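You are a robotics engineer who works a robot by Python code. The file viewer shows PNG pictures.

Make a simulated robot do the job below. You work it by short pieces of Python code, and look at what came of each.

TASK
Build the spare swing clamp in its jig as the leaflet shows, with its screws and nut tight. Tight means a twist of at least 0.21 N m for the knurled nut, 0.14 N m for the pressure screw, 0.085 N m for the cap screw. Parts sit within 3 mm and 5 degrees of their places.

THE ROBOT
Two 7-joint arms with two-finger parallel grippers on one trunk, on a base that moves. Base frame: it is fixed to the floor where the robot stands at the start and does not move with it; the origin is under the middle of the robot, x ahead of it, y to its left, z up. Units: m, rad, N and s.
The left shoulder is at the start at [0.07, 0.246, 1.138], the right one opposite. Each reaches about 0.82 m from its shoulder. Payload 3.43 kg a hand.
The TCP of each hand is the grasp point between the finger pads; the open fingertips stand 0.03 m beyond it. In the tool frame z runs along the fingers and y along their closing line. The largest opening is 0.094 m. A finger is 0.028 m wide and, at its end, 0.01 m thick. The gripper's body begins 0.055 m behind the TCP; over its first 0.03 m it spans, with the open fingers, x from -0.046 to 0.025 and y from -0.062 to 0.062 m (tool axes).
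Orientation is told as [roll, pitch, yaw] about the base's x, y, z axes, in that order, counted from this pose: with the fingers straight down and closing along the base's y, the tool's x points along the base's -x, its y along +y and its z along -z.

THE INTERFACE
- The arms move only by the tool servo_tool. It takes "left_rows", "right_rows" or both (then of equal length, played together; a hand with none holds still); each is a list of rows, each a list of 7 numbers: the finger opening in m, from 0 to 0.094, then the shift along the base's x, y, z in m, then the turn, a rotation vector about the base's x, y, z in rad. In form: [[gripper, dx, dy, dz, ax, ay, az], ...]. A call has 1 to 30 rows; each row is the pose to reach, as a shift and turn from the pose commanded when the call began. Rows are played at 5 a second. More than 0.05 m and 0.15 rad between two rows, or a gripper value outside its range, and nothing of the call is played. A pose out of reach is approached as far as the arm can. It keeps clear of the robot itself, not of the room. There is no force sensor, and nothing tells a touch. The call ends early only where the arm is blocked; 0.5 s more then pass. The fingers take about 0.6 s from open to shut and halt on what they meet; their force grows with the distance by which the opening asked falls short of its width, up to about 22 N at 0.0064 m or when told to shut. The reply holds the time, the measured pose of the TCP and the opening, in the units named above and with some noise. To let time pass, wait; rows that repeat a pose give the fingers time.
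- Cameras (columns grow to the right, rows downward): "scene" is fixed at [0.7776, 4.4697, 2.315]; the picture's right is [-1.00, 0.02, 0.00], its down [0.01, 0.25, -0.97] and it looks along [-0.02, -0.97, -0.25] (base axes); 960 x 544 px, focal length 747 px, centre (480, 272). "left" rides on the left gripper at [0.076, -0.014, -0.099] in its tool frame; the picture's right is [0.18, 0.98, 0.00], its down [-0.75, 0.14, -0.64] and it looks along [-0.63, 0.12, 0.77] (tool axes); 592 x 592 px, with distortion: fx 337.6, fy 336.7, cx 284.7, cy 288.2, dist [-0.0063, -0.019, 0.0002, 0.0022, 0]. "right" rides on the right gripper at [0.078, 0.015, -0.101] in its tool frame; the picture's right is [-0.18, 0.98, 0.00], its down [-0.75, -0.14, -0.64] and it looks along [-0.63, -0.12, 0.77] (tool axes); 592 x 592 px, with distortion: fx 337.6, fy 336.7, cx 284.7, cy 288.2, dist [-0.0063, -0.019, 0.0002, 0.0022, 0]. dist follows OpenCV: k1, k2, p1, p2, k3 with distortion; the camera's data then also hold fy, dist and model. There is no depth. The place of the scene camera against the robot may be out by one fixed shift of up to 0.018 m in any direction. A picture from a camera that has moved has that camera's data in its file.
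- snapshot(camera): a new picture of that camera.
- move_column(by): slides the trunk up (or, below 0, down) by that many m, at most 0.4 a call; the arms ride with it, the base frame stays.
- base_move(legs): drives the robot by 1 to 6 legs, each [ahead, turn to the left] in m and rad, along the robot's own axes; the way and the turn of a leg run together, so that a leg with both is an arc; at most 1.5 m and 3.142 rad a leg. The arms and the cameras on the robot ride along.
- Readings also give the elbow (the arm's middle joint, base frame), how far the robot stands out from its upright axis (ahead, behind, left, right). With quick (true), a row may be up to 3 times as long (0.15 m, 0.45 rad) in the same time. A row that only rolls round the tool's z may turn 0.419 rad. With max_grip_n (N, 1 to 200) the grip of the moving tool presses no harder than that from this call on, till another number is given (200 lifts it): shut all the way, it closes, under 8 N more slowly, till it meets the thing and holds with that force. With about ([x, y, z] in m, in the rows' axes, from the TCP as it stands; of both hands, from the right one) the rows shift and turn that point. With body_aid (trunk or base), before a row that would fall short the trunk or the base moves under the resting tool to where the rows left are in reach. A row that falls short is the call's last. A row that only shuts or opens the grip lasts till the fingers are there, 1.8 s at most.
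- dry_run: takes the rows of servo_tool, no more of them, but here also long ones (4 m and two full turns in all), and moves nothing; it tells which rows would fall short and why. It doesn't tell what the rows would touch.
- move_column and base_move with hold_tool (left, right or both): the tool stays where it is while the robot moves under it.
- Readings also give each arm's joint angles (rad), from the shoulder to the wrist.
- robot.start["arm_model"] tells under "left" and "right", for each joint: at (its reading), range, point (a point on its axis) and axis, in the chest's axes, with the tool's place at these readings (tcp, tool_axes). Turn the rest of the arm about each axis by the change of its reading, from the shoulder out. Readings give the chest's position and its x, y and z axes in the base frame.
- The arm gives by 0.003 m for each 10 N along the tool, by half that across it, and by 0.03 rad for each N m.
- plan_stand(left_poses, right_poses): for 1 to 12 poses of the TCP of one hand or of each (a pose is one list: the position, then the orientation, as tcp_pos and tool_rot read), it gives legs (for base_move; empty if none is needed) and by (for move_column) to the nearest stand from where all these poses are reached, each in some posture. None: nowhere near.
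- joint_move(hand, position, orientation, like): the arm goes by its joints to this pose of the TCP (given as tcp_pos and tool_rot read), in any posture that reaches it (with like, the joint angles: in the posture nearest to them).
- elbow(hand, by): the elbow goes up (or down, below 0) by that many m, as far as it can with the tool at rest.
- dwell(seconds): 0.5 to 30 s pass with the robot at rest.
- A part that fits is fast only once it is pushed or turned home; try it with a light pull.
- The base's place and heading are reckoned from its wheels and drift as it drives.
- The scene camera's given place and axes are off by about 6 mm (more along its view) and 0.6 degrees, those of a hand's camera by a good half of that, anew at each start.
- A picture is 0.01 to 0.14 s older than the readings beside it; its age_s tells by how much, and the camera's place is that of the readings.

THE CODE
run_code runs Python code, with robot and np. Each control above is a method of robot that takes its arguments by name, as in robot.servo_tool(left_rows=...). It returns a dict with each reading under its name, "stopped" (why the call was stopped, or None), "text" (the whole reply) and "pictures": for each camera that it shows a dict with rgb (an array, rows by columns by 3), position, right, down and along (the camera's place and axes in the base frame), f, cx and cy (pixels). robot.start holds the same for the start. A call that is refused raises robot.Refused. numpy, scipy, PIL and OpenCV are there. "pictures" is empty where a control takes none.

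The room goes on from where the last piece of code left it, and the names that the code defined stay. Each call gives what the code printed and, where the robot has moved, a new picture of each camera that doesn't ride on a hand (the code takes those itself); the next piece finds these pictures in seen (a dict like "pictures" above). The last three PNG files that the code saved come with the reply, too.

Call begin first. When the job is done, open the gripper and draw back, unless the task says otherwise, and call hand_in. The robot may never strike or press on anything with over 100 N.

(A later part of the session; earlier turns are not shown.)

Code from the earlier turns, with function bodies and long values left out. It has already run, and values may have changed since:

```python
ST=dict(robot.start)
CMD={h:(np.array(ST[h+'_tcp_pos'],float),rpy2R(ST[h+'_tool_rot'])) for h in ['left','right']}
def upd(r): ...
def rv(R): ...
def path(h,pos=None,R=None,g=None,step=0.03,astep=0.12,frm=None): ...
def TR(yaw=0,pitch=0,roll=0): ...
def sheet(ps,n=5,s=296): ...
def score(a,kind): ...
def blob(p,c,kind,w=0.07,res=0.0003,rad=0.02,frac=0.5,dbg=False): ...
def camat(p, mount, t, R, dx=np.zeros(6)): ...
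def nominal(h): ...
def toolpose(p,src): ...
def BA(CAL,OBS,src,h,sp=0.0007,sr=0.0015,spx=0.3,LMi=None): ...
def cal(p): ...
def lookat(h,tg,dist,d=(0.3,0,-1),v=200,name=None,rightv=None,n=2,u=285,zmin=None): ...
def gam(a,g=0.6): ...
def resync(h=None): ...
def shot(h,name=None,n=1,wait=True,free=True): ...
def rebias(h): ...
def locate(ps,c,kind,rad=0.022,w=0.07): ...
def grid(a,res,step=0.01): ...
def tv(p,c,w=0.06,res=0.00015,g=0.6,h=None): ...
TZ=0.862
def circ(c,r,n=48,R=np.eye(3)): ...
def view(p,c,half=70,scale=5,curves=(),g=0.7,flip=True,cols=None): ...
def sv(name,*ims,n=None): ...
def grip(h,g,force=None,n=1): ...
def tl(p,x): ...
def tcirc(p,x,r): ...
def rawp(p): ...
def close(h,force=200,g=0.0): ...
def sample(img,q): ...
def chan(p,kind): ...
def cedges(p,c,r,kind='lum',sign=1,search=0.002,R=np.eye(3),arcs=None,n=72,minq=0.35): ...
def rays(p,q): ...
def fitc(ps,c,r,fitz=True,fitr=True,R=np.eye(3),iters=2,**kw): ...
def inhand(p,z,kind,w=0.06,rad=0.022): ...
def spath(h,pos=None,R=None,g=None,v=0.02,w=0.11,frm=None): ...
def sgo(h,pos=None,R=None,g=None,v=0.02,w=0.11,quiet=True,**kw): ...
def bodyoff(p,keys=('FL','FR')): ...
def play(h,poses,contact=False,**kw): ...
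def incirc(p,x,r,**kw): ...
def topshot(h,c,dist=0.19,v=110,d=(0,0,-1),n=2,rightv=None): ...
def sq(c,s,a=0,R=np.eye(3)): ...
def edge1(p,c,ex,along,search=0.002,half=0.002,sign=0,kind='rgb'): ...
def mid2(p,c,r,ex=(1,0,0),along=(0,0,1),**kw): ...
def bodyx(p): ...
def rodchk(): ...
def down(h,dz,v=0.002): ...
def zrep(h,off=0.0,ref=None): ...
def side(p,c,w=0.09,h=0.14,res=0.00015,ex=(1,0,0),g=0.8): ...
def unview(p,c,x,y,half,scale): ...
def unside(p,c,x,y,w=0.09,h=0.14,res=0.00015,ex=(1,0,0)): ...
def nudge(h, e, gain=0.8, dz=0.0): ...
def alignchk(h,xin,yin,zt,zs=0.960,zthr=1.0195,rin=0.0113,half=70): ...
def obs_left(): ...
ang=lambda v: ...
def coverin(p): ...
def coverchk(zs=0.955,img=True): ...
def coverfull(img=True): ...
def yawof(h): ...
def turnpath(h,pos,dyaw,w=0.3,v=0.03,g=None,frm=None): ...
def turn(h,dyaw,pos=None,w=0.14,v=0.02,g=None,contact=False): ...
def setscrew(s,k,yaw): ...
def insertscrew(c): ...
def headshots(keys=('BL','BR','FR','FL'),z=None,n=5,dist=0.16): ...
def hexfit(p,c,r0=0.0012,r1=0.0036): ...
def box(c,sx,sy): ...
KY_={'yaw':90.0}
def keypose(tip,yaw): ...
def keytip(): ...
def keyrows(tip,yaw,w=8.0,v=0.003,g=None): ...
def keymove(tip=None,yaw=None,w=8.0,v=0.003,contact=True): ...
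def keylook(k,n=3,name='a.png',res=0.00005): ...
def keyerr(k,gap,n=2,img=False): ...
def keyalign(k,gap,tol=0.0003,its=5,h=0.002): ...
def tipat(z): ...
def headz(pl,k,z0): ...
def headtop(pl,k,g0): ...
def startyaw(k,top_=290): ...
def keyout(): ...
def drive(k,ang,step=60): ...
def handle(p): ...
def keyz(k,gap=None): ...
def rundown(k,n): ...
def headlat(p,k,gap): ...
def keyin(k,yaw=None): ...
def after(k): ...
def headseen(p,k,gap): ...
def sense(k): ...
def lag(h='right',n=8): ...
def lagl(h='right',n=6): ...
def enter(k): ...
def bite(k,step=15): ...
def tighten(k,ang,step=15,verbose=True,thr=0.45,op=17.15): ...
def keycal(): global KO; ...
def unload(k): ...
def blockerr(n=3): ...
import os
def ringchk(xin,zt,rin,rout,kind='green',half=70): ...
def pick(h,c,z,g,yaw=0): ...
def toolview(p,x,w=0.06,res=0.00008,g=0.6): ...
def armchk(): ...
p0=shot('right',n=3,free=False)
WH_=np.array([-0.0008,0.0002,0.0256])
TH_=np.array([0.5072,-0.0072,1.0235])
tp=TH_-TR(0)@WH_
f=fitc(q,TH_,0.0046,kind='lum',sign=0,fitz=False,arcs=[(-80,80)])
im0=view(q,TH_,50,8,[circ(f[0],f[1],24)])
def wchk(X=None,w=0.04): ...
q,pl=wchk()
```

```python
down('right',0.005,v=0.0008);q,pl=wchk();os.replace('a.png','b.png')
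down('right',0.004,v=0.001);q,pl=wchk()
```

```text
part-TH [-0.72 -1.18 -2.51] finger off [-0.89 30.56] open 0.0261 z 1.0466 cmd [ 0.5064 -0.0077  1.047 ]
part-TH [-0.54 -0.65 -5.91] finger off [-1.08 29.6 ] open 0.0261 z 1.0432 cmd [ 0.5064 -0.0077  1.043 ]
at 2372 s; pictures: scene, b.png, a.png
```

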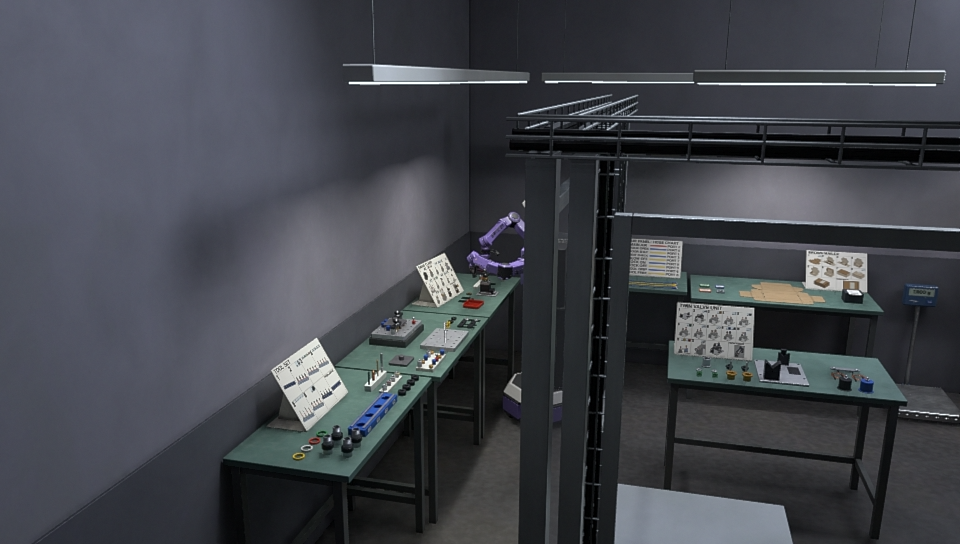

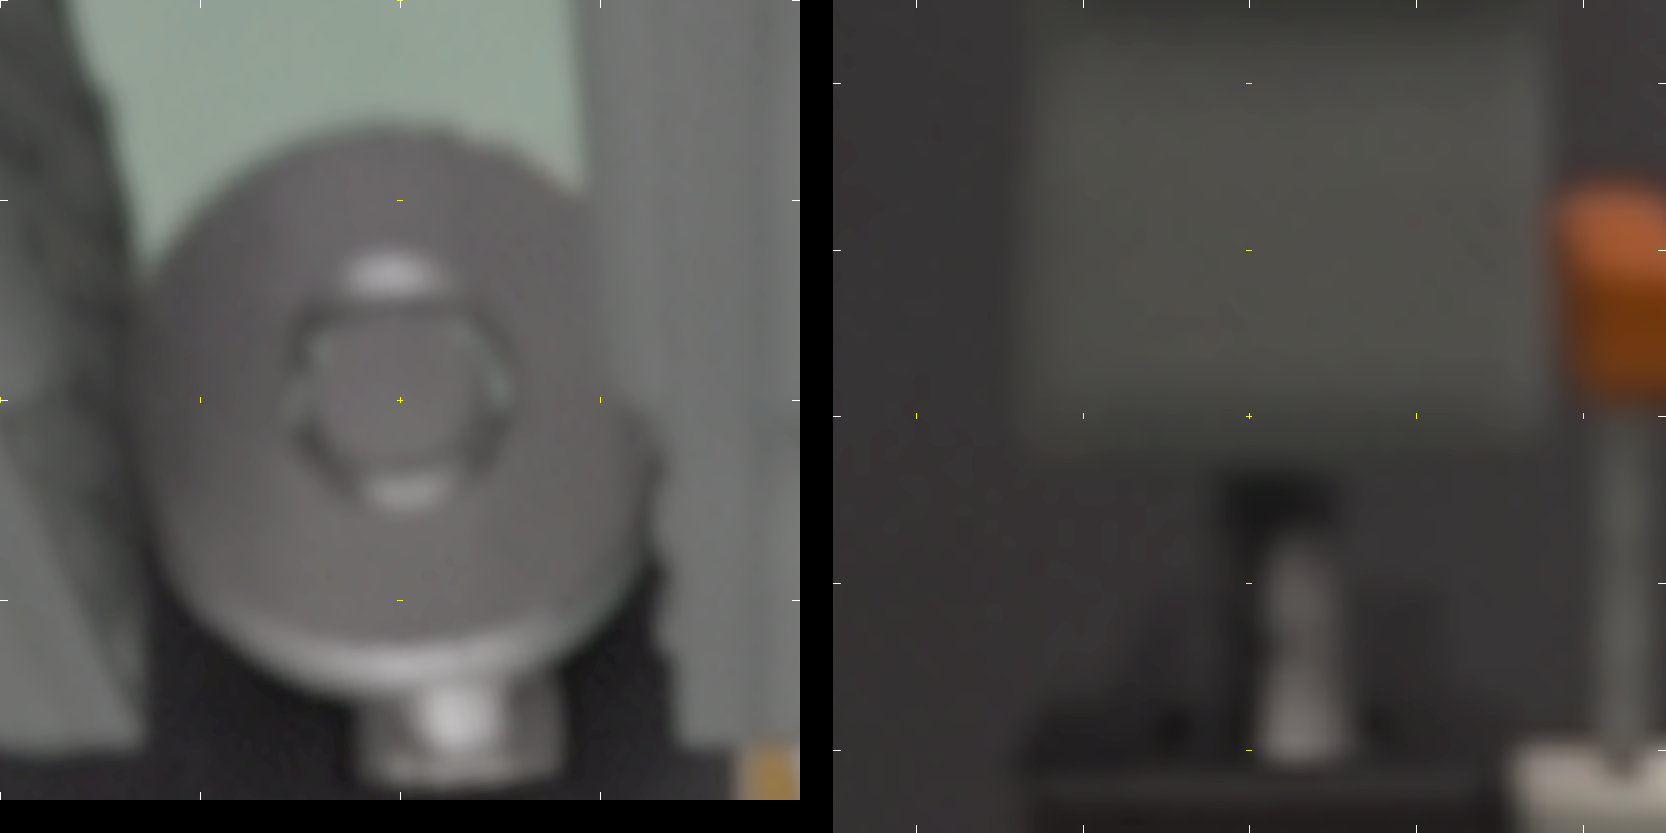

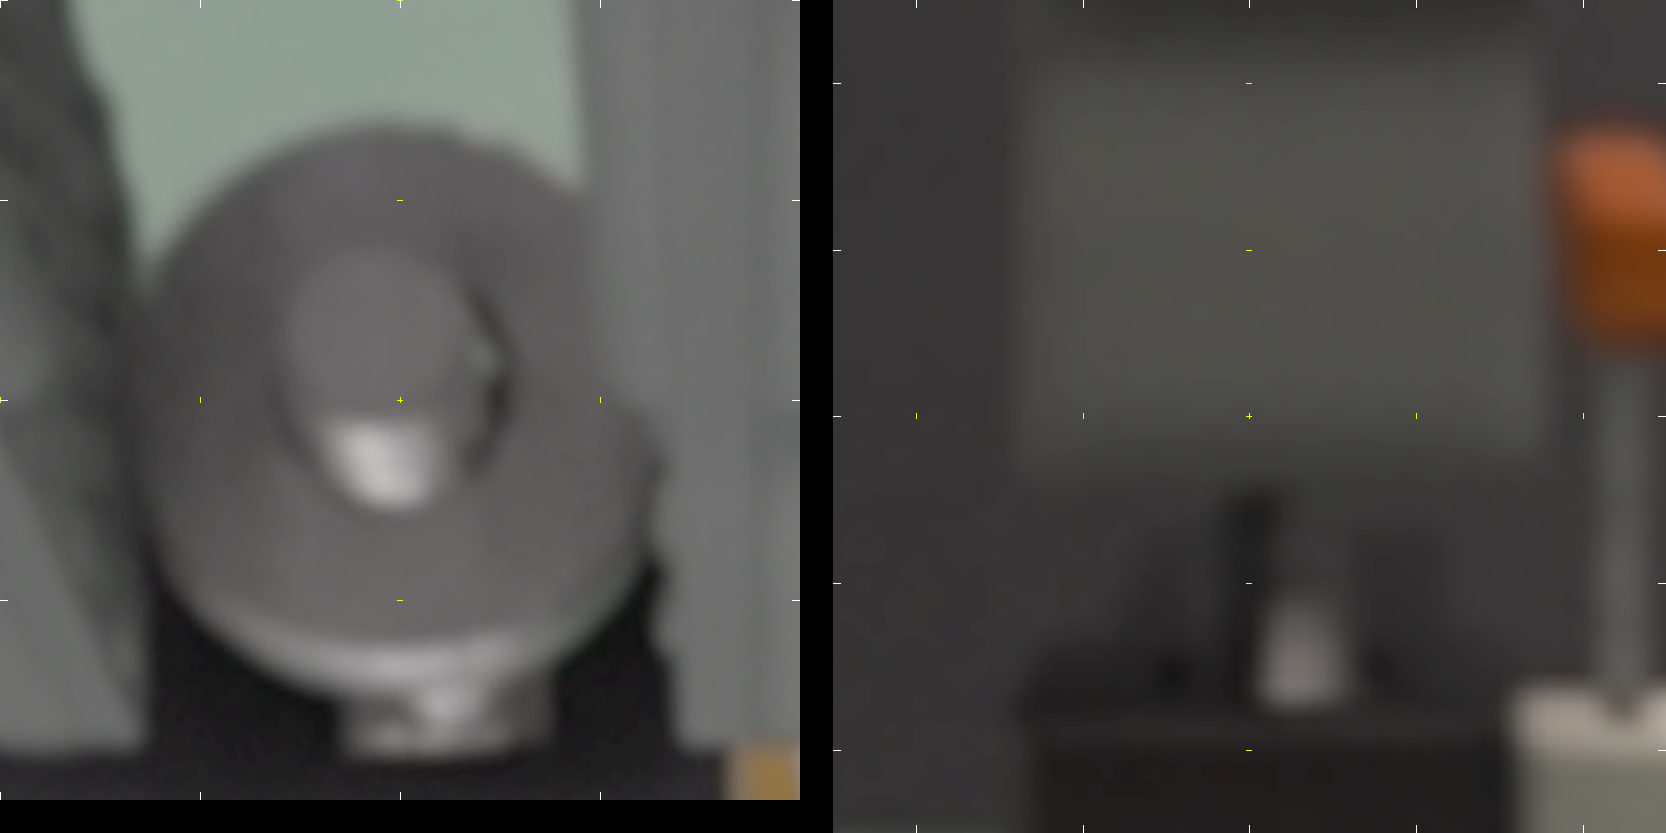

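```python
down('right',0.0135,v=0.0012);q,pl=wchk();os.replace('a.png','b.png')
grip('right',0.034);upd(robot.dwell(seconds=0.5));grip('right',0.05)
sgo('right',np.r_[CMD['right'][0][:2],1.075],v=0.012)
q=shot('right',n=3);sgo('right',[0.56,-0.15,1.075],v=0.02)
pl=shot('left',n=5,free=False)
sv('a.png',view(q,np.r_[TH_[:2],1.0],60,7),side(pl,np.r_[TH_[:2],1.0],h=0.07,w=0.07,res=0.00008,ex=(-1,0,0)))
N0=np.array([0.645,-0.430,TZ+0.012])
sgo('right',np.r_[N0[0]+0.06,N0[1],1.06],g=0.05,v=0.025);pn1=shot('right',n=4)
sgo('right',np.r_[N0[:2],0.95],v=0.015);pn2=shot('right',n=4)
f=fitc([pn1,pn2],N0,0.005,kind='lum',sign=0);print(f)
sv('c.png',tv(pn1,N0,0.06,0.0001),tv(pn2,N0,0.06,0.0001),gam(pn2['rgb'],0.7))
```

```text
part-TH [ -0.65  -0.58 -19.68] finger off [-1.15 30.93] open 0.0261 z 1.0294 cmd [ 0.5064 -0.0077  1.0295]
(array([ 0.6454, -0.4312,  0.872 ]), np.float64(0.005358552843567446), 0.077, 143)
at 2389 s; pictures: scene, b.png, a.png, c.png
```

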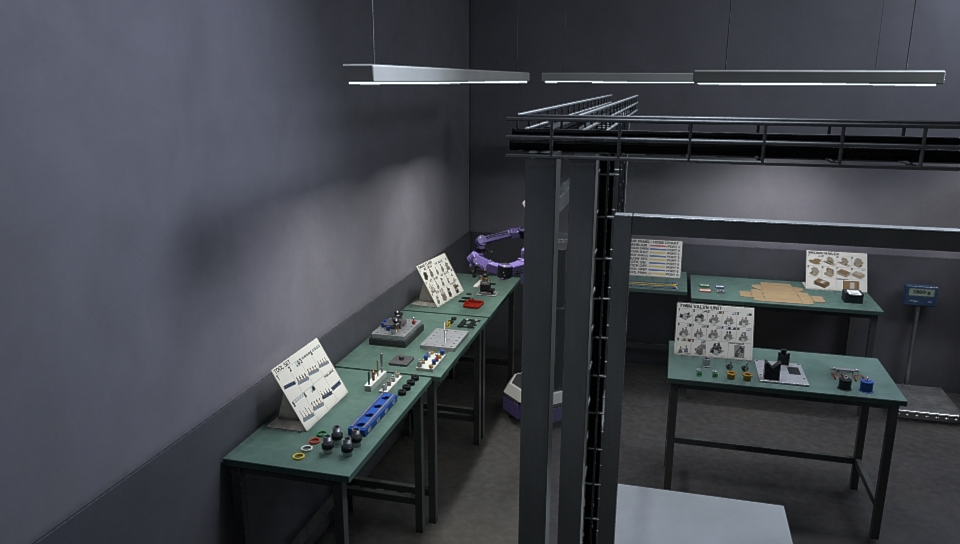

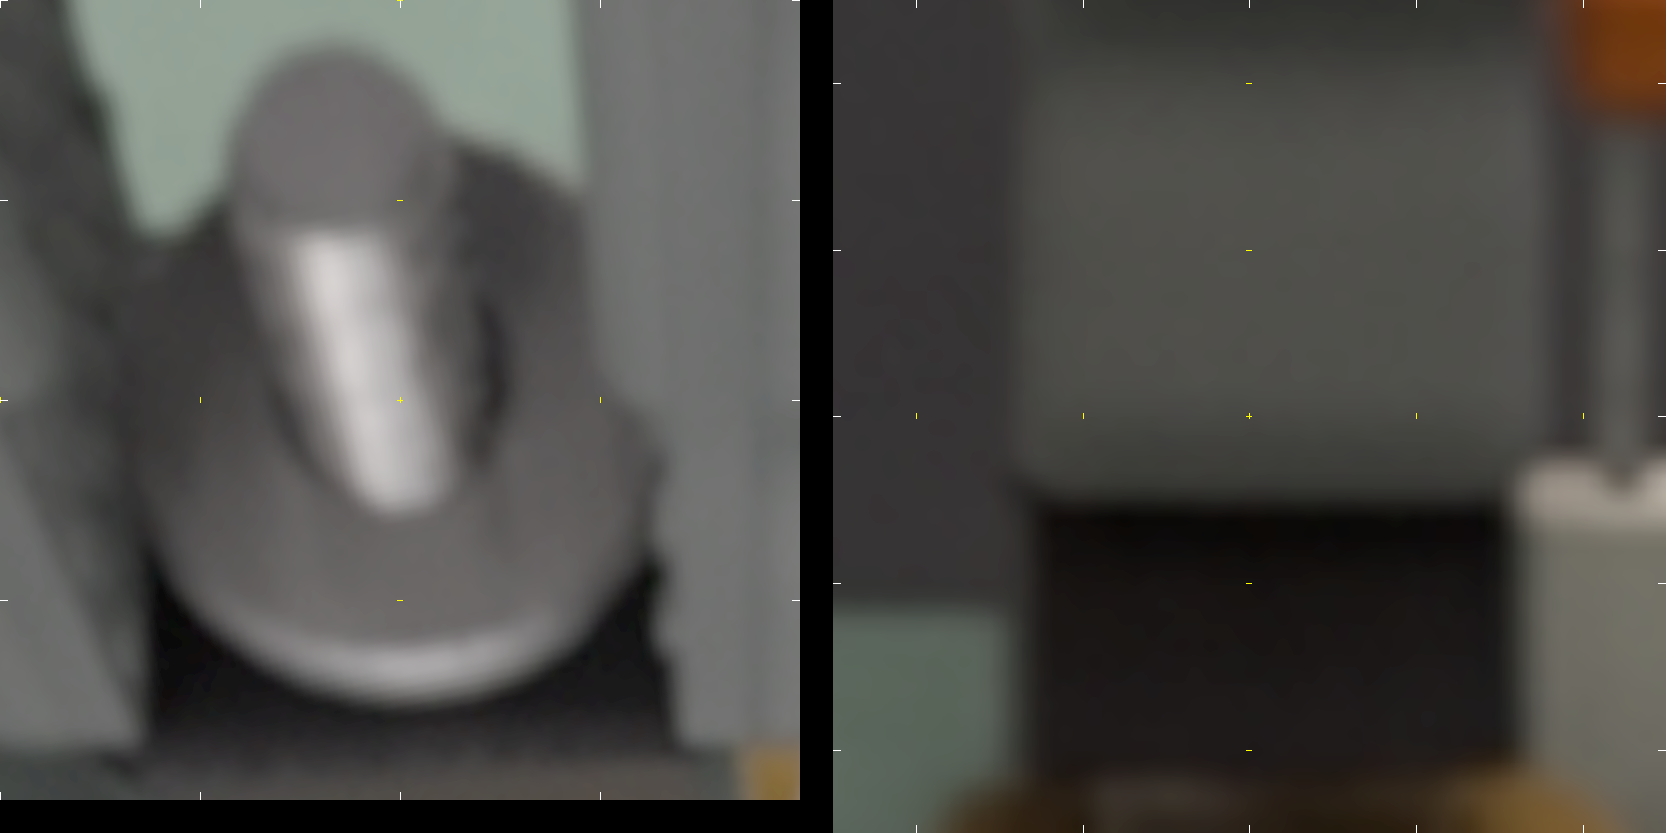

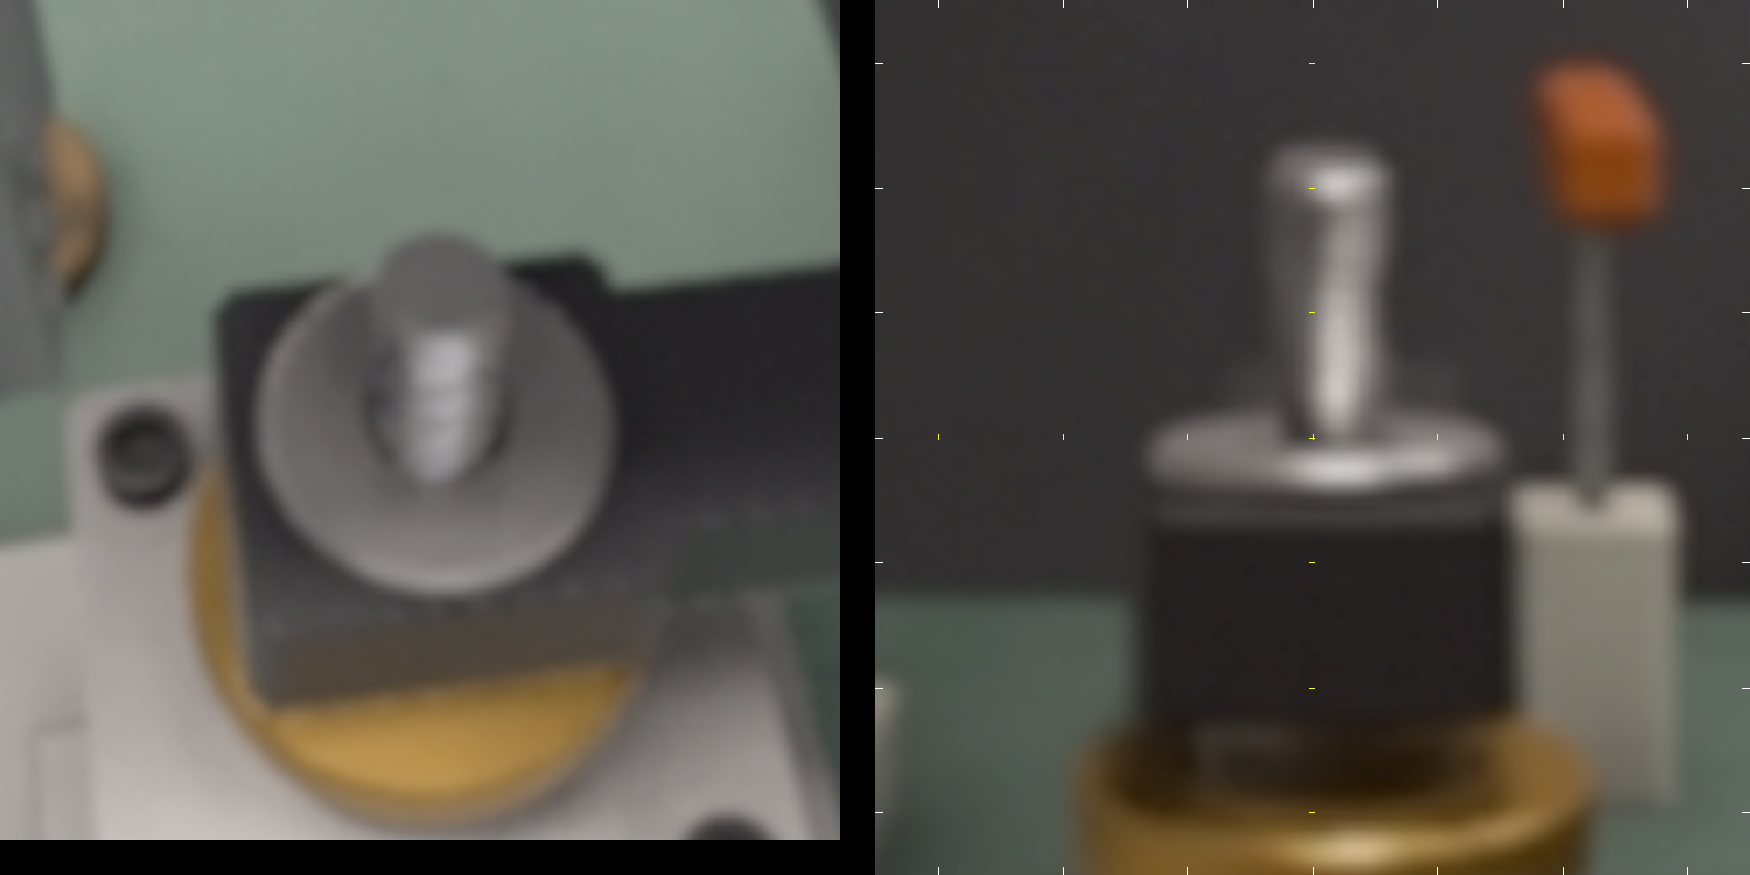

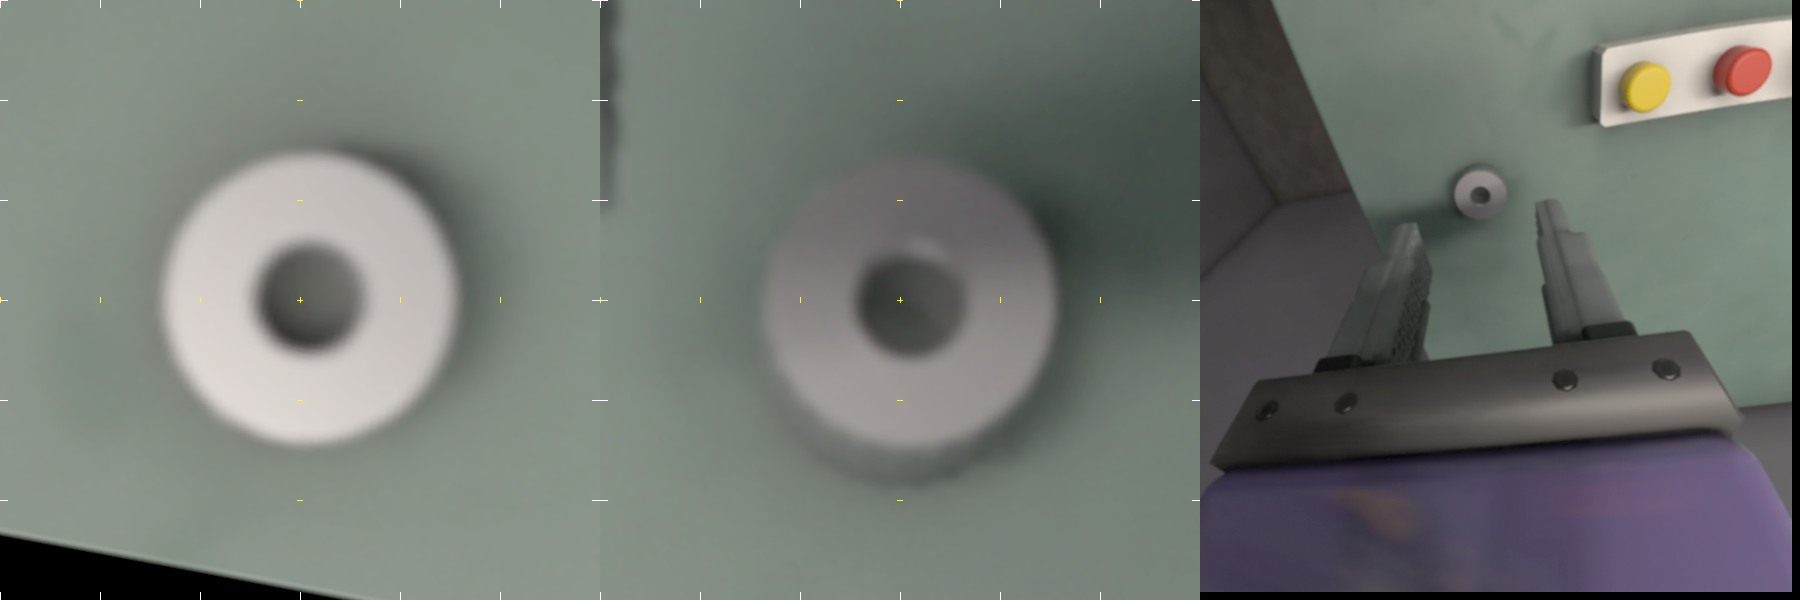

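```python
N1=np.array([0.6453,-0.431,TZ+0.012])
p=pick('right',N1,TZ+0.0315,0.046,0)
print(close('right'))
play('right',path('right',CMD['right'][0]+[0,0,0.012],step=0.002));q=shot('right',n=4,free=False)
zt=p['tool'][0][2]-N1[2];print(ST['right_opening'],zt,incirc(q,[0,0,zt],0.0055,kind='lum',sign=0))
sv('a.png',toolview(p,[0,0,zt],w=0.05),toolview(q,[0,0,zt],w=0.05))
```

```text
err above [ 0.2 -0.7 -0.6]
at [ 0.6446 -0.4322  0.8943] tips above bench 2.3
0.0287
0.0287 0.020341765920401156 (array([0.0003, 0.0004, 0.0203]), np.float64(0.00587501535057713), 0.109, 52)
at 2398 s; pictures: scene, a.png
```

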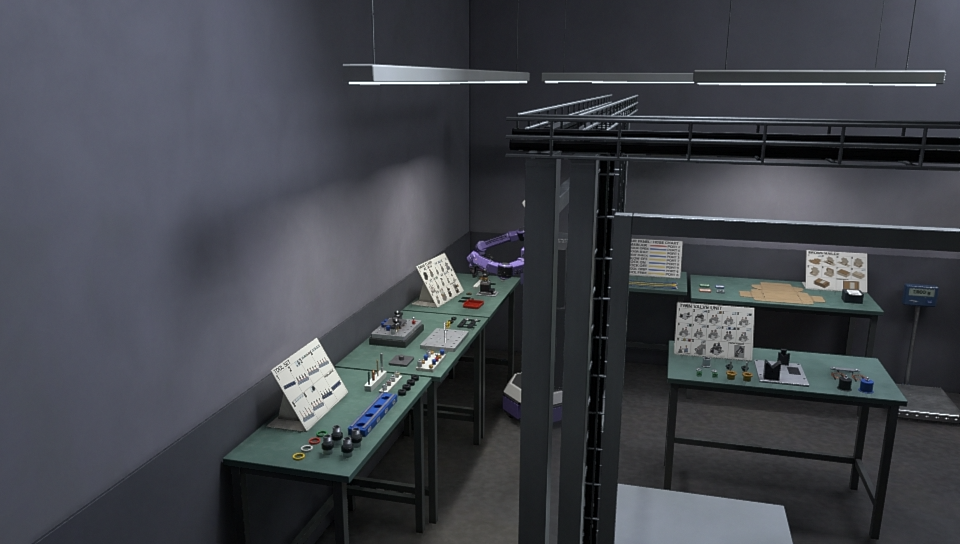

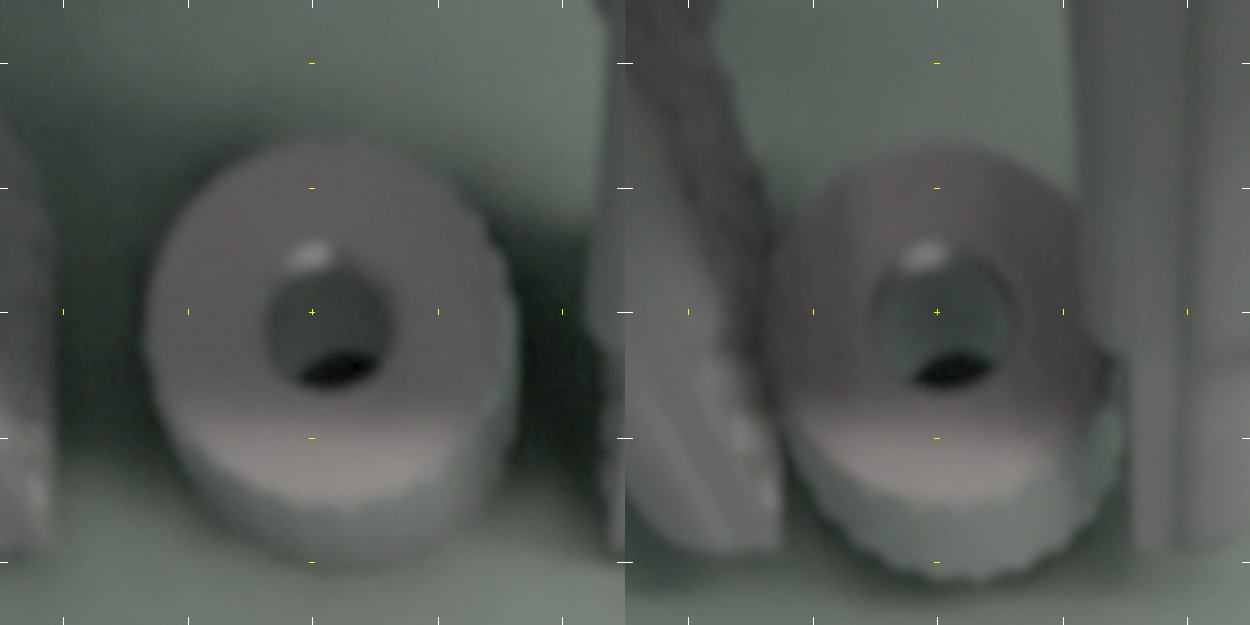

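```python
NH_=np.array([0.0008,0.0003,0.0203])
sgo('right',np.r_[CMD['right'][0][:2],1.075],v=0.012)
sgo('right',[0.60,-0.2,1.075],v=0.02);sgo('right',[0.508,-0.0078,1.075],v=0.015)
play('right',path('right',[0.508,-0.0078,1.059],step=0.002))
q,pl=wchk(NH_)
```

```text
part-TH [-0.65 -1.58 14.93] finger off [-0.13 28.7 ] open 0.0287 z 1.0587 cmd [ 0.508  -0.0078  1.059 ]
at 2412 s; pictures: scene, a.png
```

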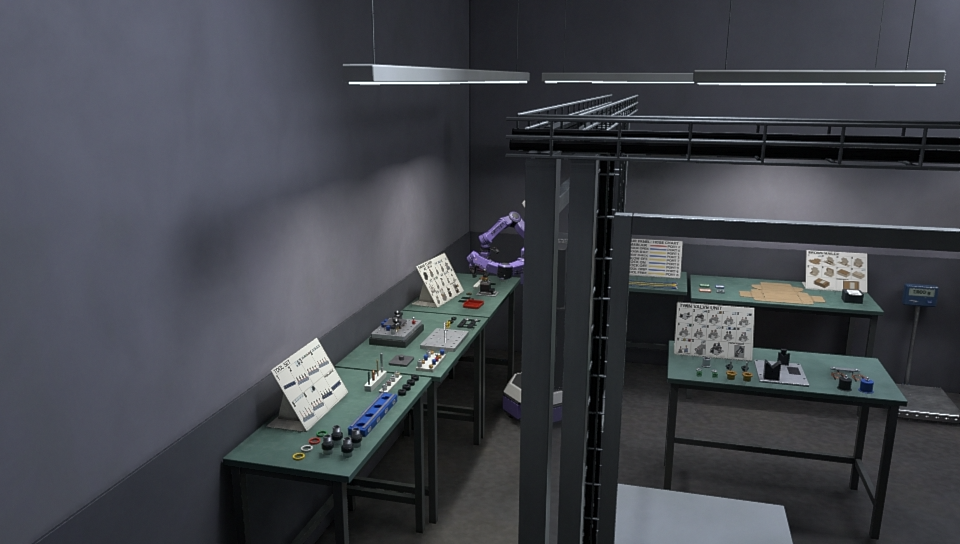

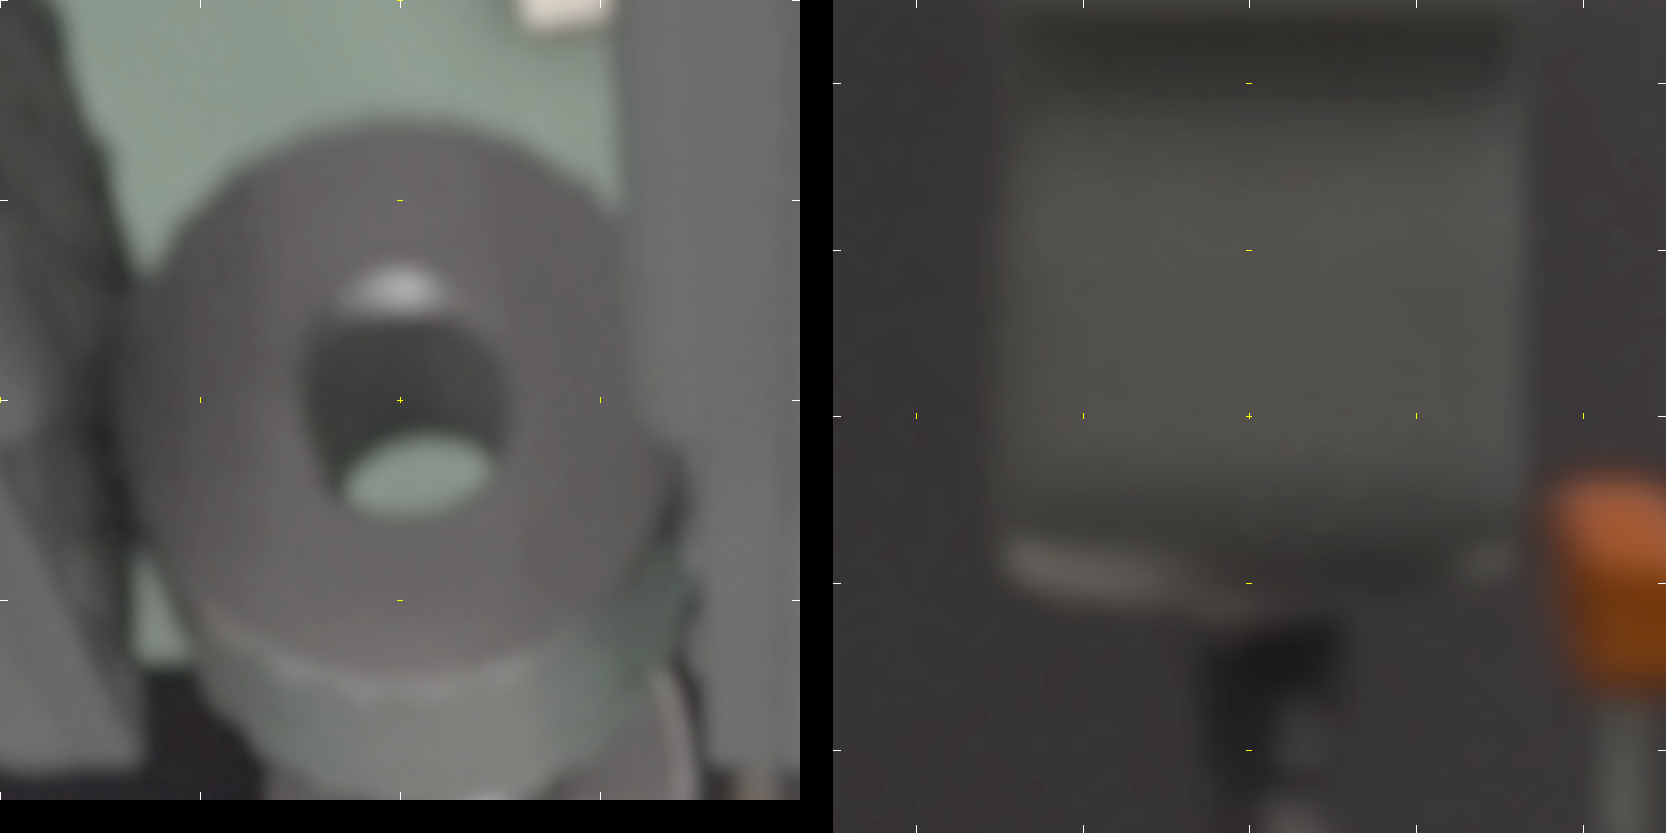

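```python
c=tl(q,NH_)
sv('a.png',view(q,np.r_[c[:2],1.015],70,7,[tcirc(q,NH_,0.0145),circ(np.r_[c[:2],1.0],0.014),circ(np.r_[c[:2],1.003],0.0048,24)]))
f=fitc(q,np.r_[c[:2],0.9985],0.014,kind='lum',sign=0,fitz=False,fitr=False,arcs=[(110,250)]);print(((f[0]-c)*1000).round(2),f)
```

```text
[ -0.04  -0.55 -39.93] (array([ 0.5065, -0.0093,  0.9985]), 0.014, 0.034, 29)
at 2412 s; pictures: a.png
```

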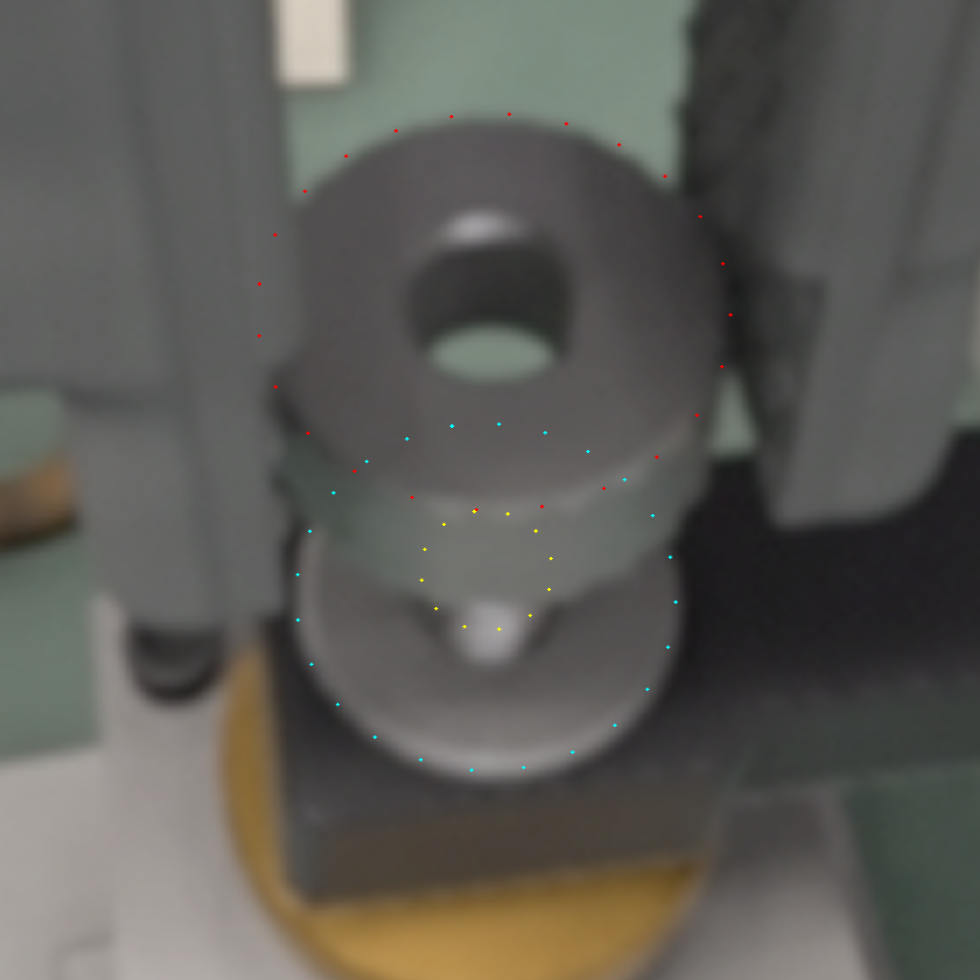

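```python
for i in range(12):
    down('right',0.0025,v=0.001);p=zrep('right',0.0323,0.9995)
    if p['tool'][0][2]-CMD['right'][0][2]>0.0017:break
q,pl=wchk(NH_)
```

```text
z meas 24.8 cmd 24.7 dxy [ 0.1 -0.7] open 0.0287
z meas 22.2 cmd 22.2 dxy [-0.8 -0.9] open 0.0287
z meas 20.4 cmd 19.7 dxy [-0.5 -0.8] open 0.0287
z meas 17.3 cmd 17.2 dxy [-0.6 -0.6] open 0.0287
z meas 15.0 cmd 14.7 dxy [-0.4 -0.5] open 0.0287
z meas 12.1 cmd 12.2 dxy [-0.3 -0.1] open 0.0287
z meas 9.9 cmd 9.7 dxy [-0.7 -0.9] open 0.0287
z meas 8.3 cmd 7.2 dxy [-0.4  0.3] open 0.0289
z meas 8.6 cmd 4.7 dxy [-0.9  0. ] open 0.0289
part-TH [-0.82 -0.29 -3.39] finger off [-0.62 30.15] open 0.0289 z 1.0404 cmd [ 0.508  -0.0078  1.0365]
at 2425 s; pictures: scene, a.png
```

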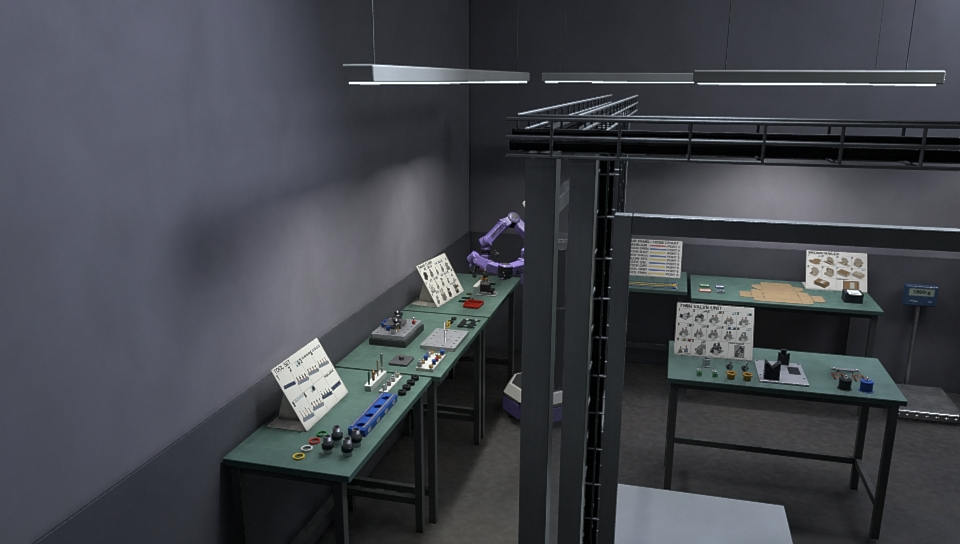

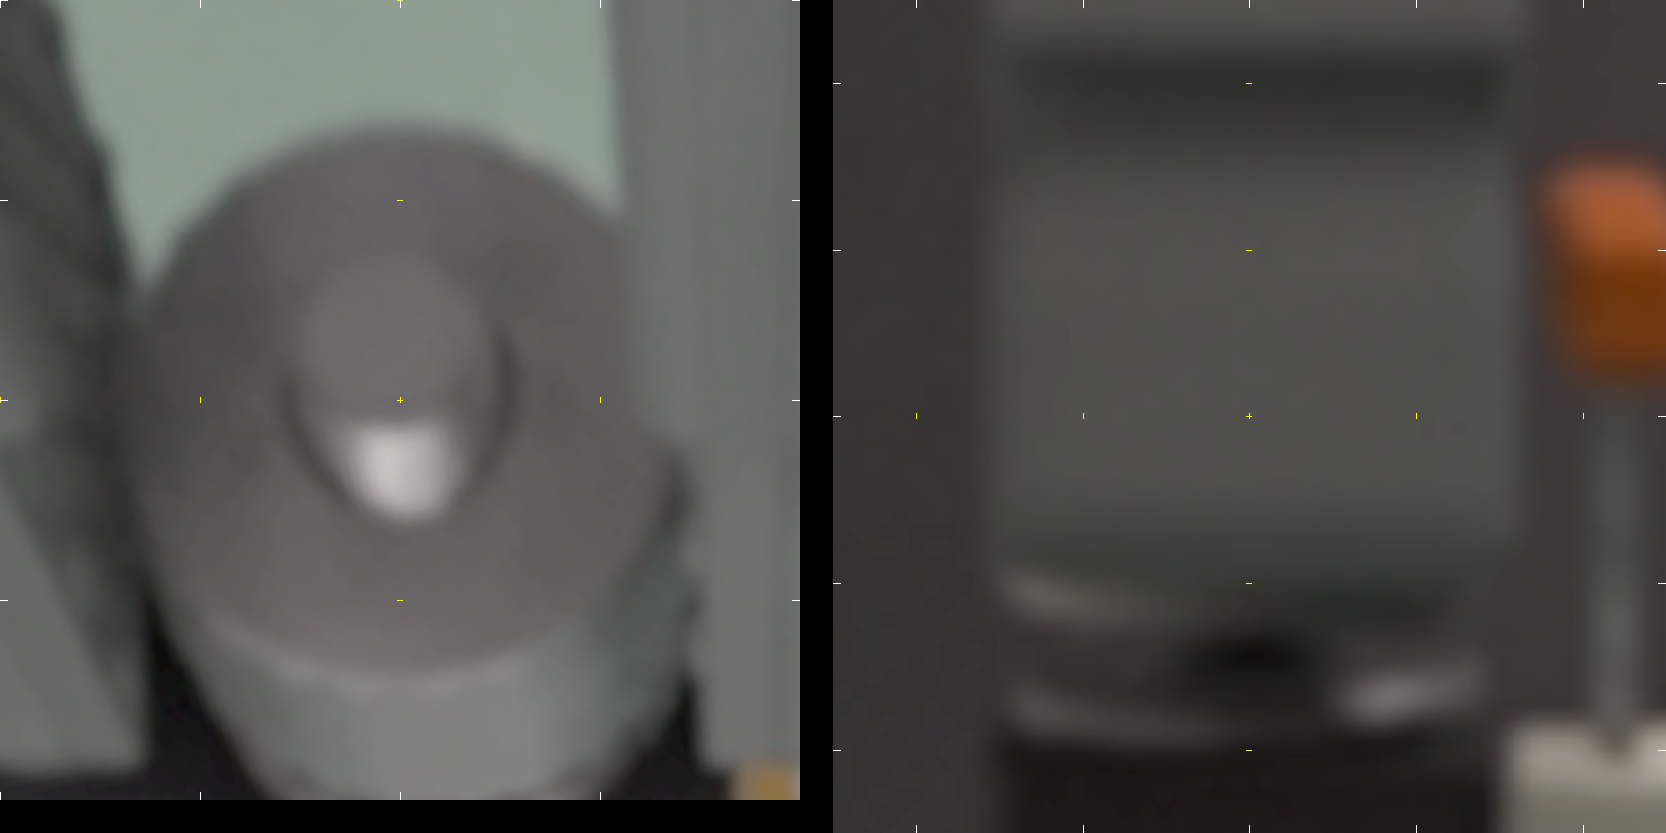

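```python
KO=np.array([0.0008,0.0003,0.0323]);KY_['yaw']=0
down('right',-0.002,v=0.001)
def nutz():
    p=shot('right',n=2,free=False);t=tl(p,KO)
    print('  yaw',round(KY_['yaw'],1),'nut z',round((t[2]-0.9995)*1000,1),'cmd',round((keytip()[2]-0.9995)*1000,1),'dxy',((t-keytip())[:2]*1000).round(1),'open',ST['right_opening'],'dyaw',round(np.degrees(rv(p['tool'][1]@CMD['right'][1].T)[2]),2));return p
p0=nutz()
ims=[tv(p0,np.r_[0.507,-0.03,0.995],0.12,0.0002,h=0.1)]
for y in (-20,-50,-88):
    keymove(keytip()-[0,0,0.0001],y,w=5);p=nutz()
ims.append(tv(p,np.r_[0.507,-0.03,0.995],0.12,0.0002,h=0.1))
pl=shot('left',n=4,wait=False,free=False)
sv('a.png',*ims,side(pl,np.r_[TH_[:2],1.0],h=0.06,w=0.07,res=0.00012,ex=(-1,0,0)))
```

```text
yaw 0 nut z 8.7 cmd 6.7 dxy [-0.8  0.2] open 0.0289 dyaw -0.02
  yaw -20 nut z 7.0 cmd 6.6 dxy [-0.2 -0.4] open 0.0289 dyaw 0.09
  yaw -50 nut z 6.8 cmd 6.5 dxy [ 0.  -0.5] open 0.0289 dyaw -0.15
  yaw -88 nut z 7.2 cmd 6.4 dxy [ 0.1 -0.6] open 0.0289 dyaw 0.05
at 2433 s; pictures: scene, a.png
```

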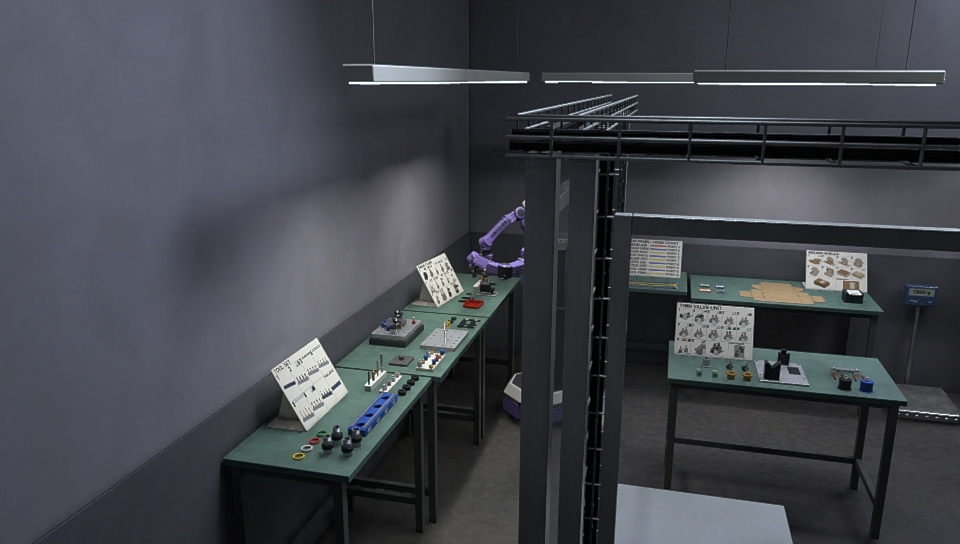

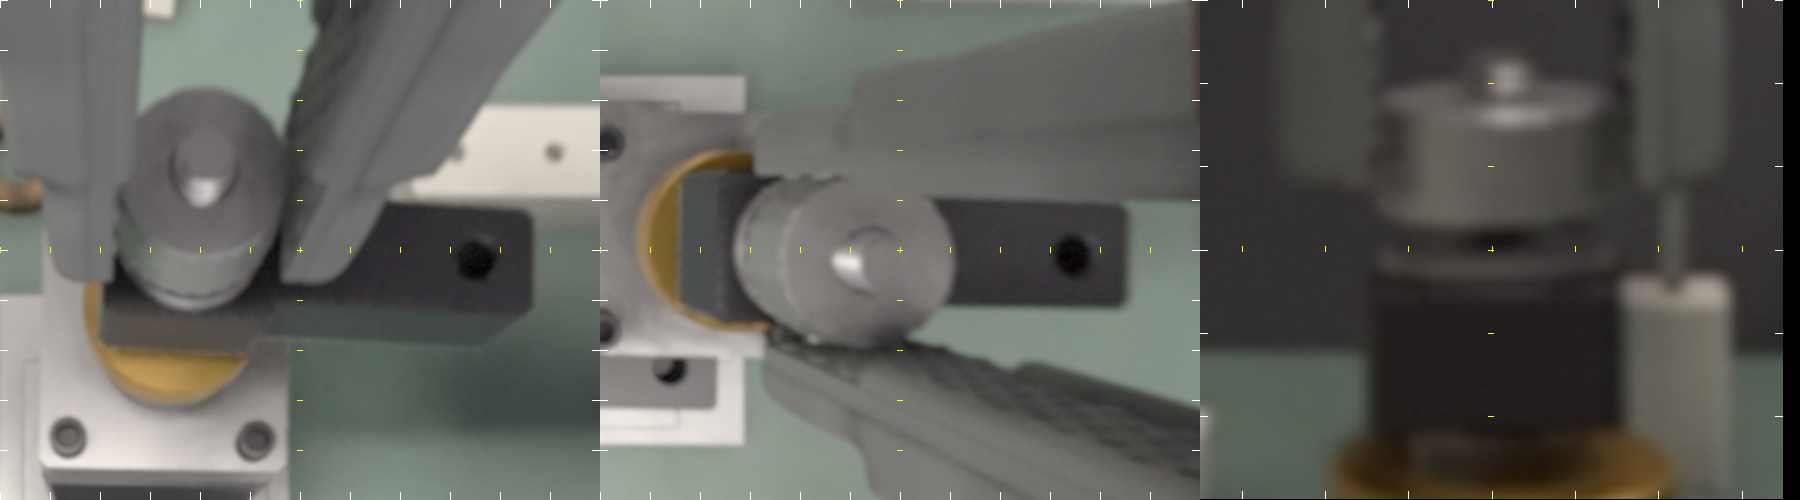

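```python
NA=np.array([0.5070,-0.0078]);NP={'pitch':0.0015,'total':88}
def nutfit(p,zt=0.0203):
    f=fitc(p,tl(p,[0,0,zt]),0.0141,kind='lum',sign=0,fitz=False,fitr=True,R=p['tool'][1],arcs=[(130,230),(-50,50)],search=0.0022)
    t,R=p['tool'];return R.T@(f[0]-t),f[1],f[2]
def rewind(y=290,g=0.042):
    grip('right',g);upd(robot.dwell(seconds=0.5))
    global KO
    KO=np.array([0,0,0.0323]);z=keytip()[2]
    keymove(np.r_[NA,z+0.0008],y,w=8,contact=False)
    p=shot('right',n=3,free=False);return p
p=rewind();print(nutfit(p))
pl=shot('left',n=4,wait=False,free=False)
sv('a.png',toolview(p,[0,0,0.0203],w=0.05),side(pl,np.r_[TH_[:2],1.0],h=0.06,w=0.06,res=0.00008,ex=(-1,0,0)))
```

```text
(array([-0.0006,  0.0008,  0.0203]), np.float64(0.01413838597467532), 0.048)
at 2446 s; pictures: scene, a.png
```

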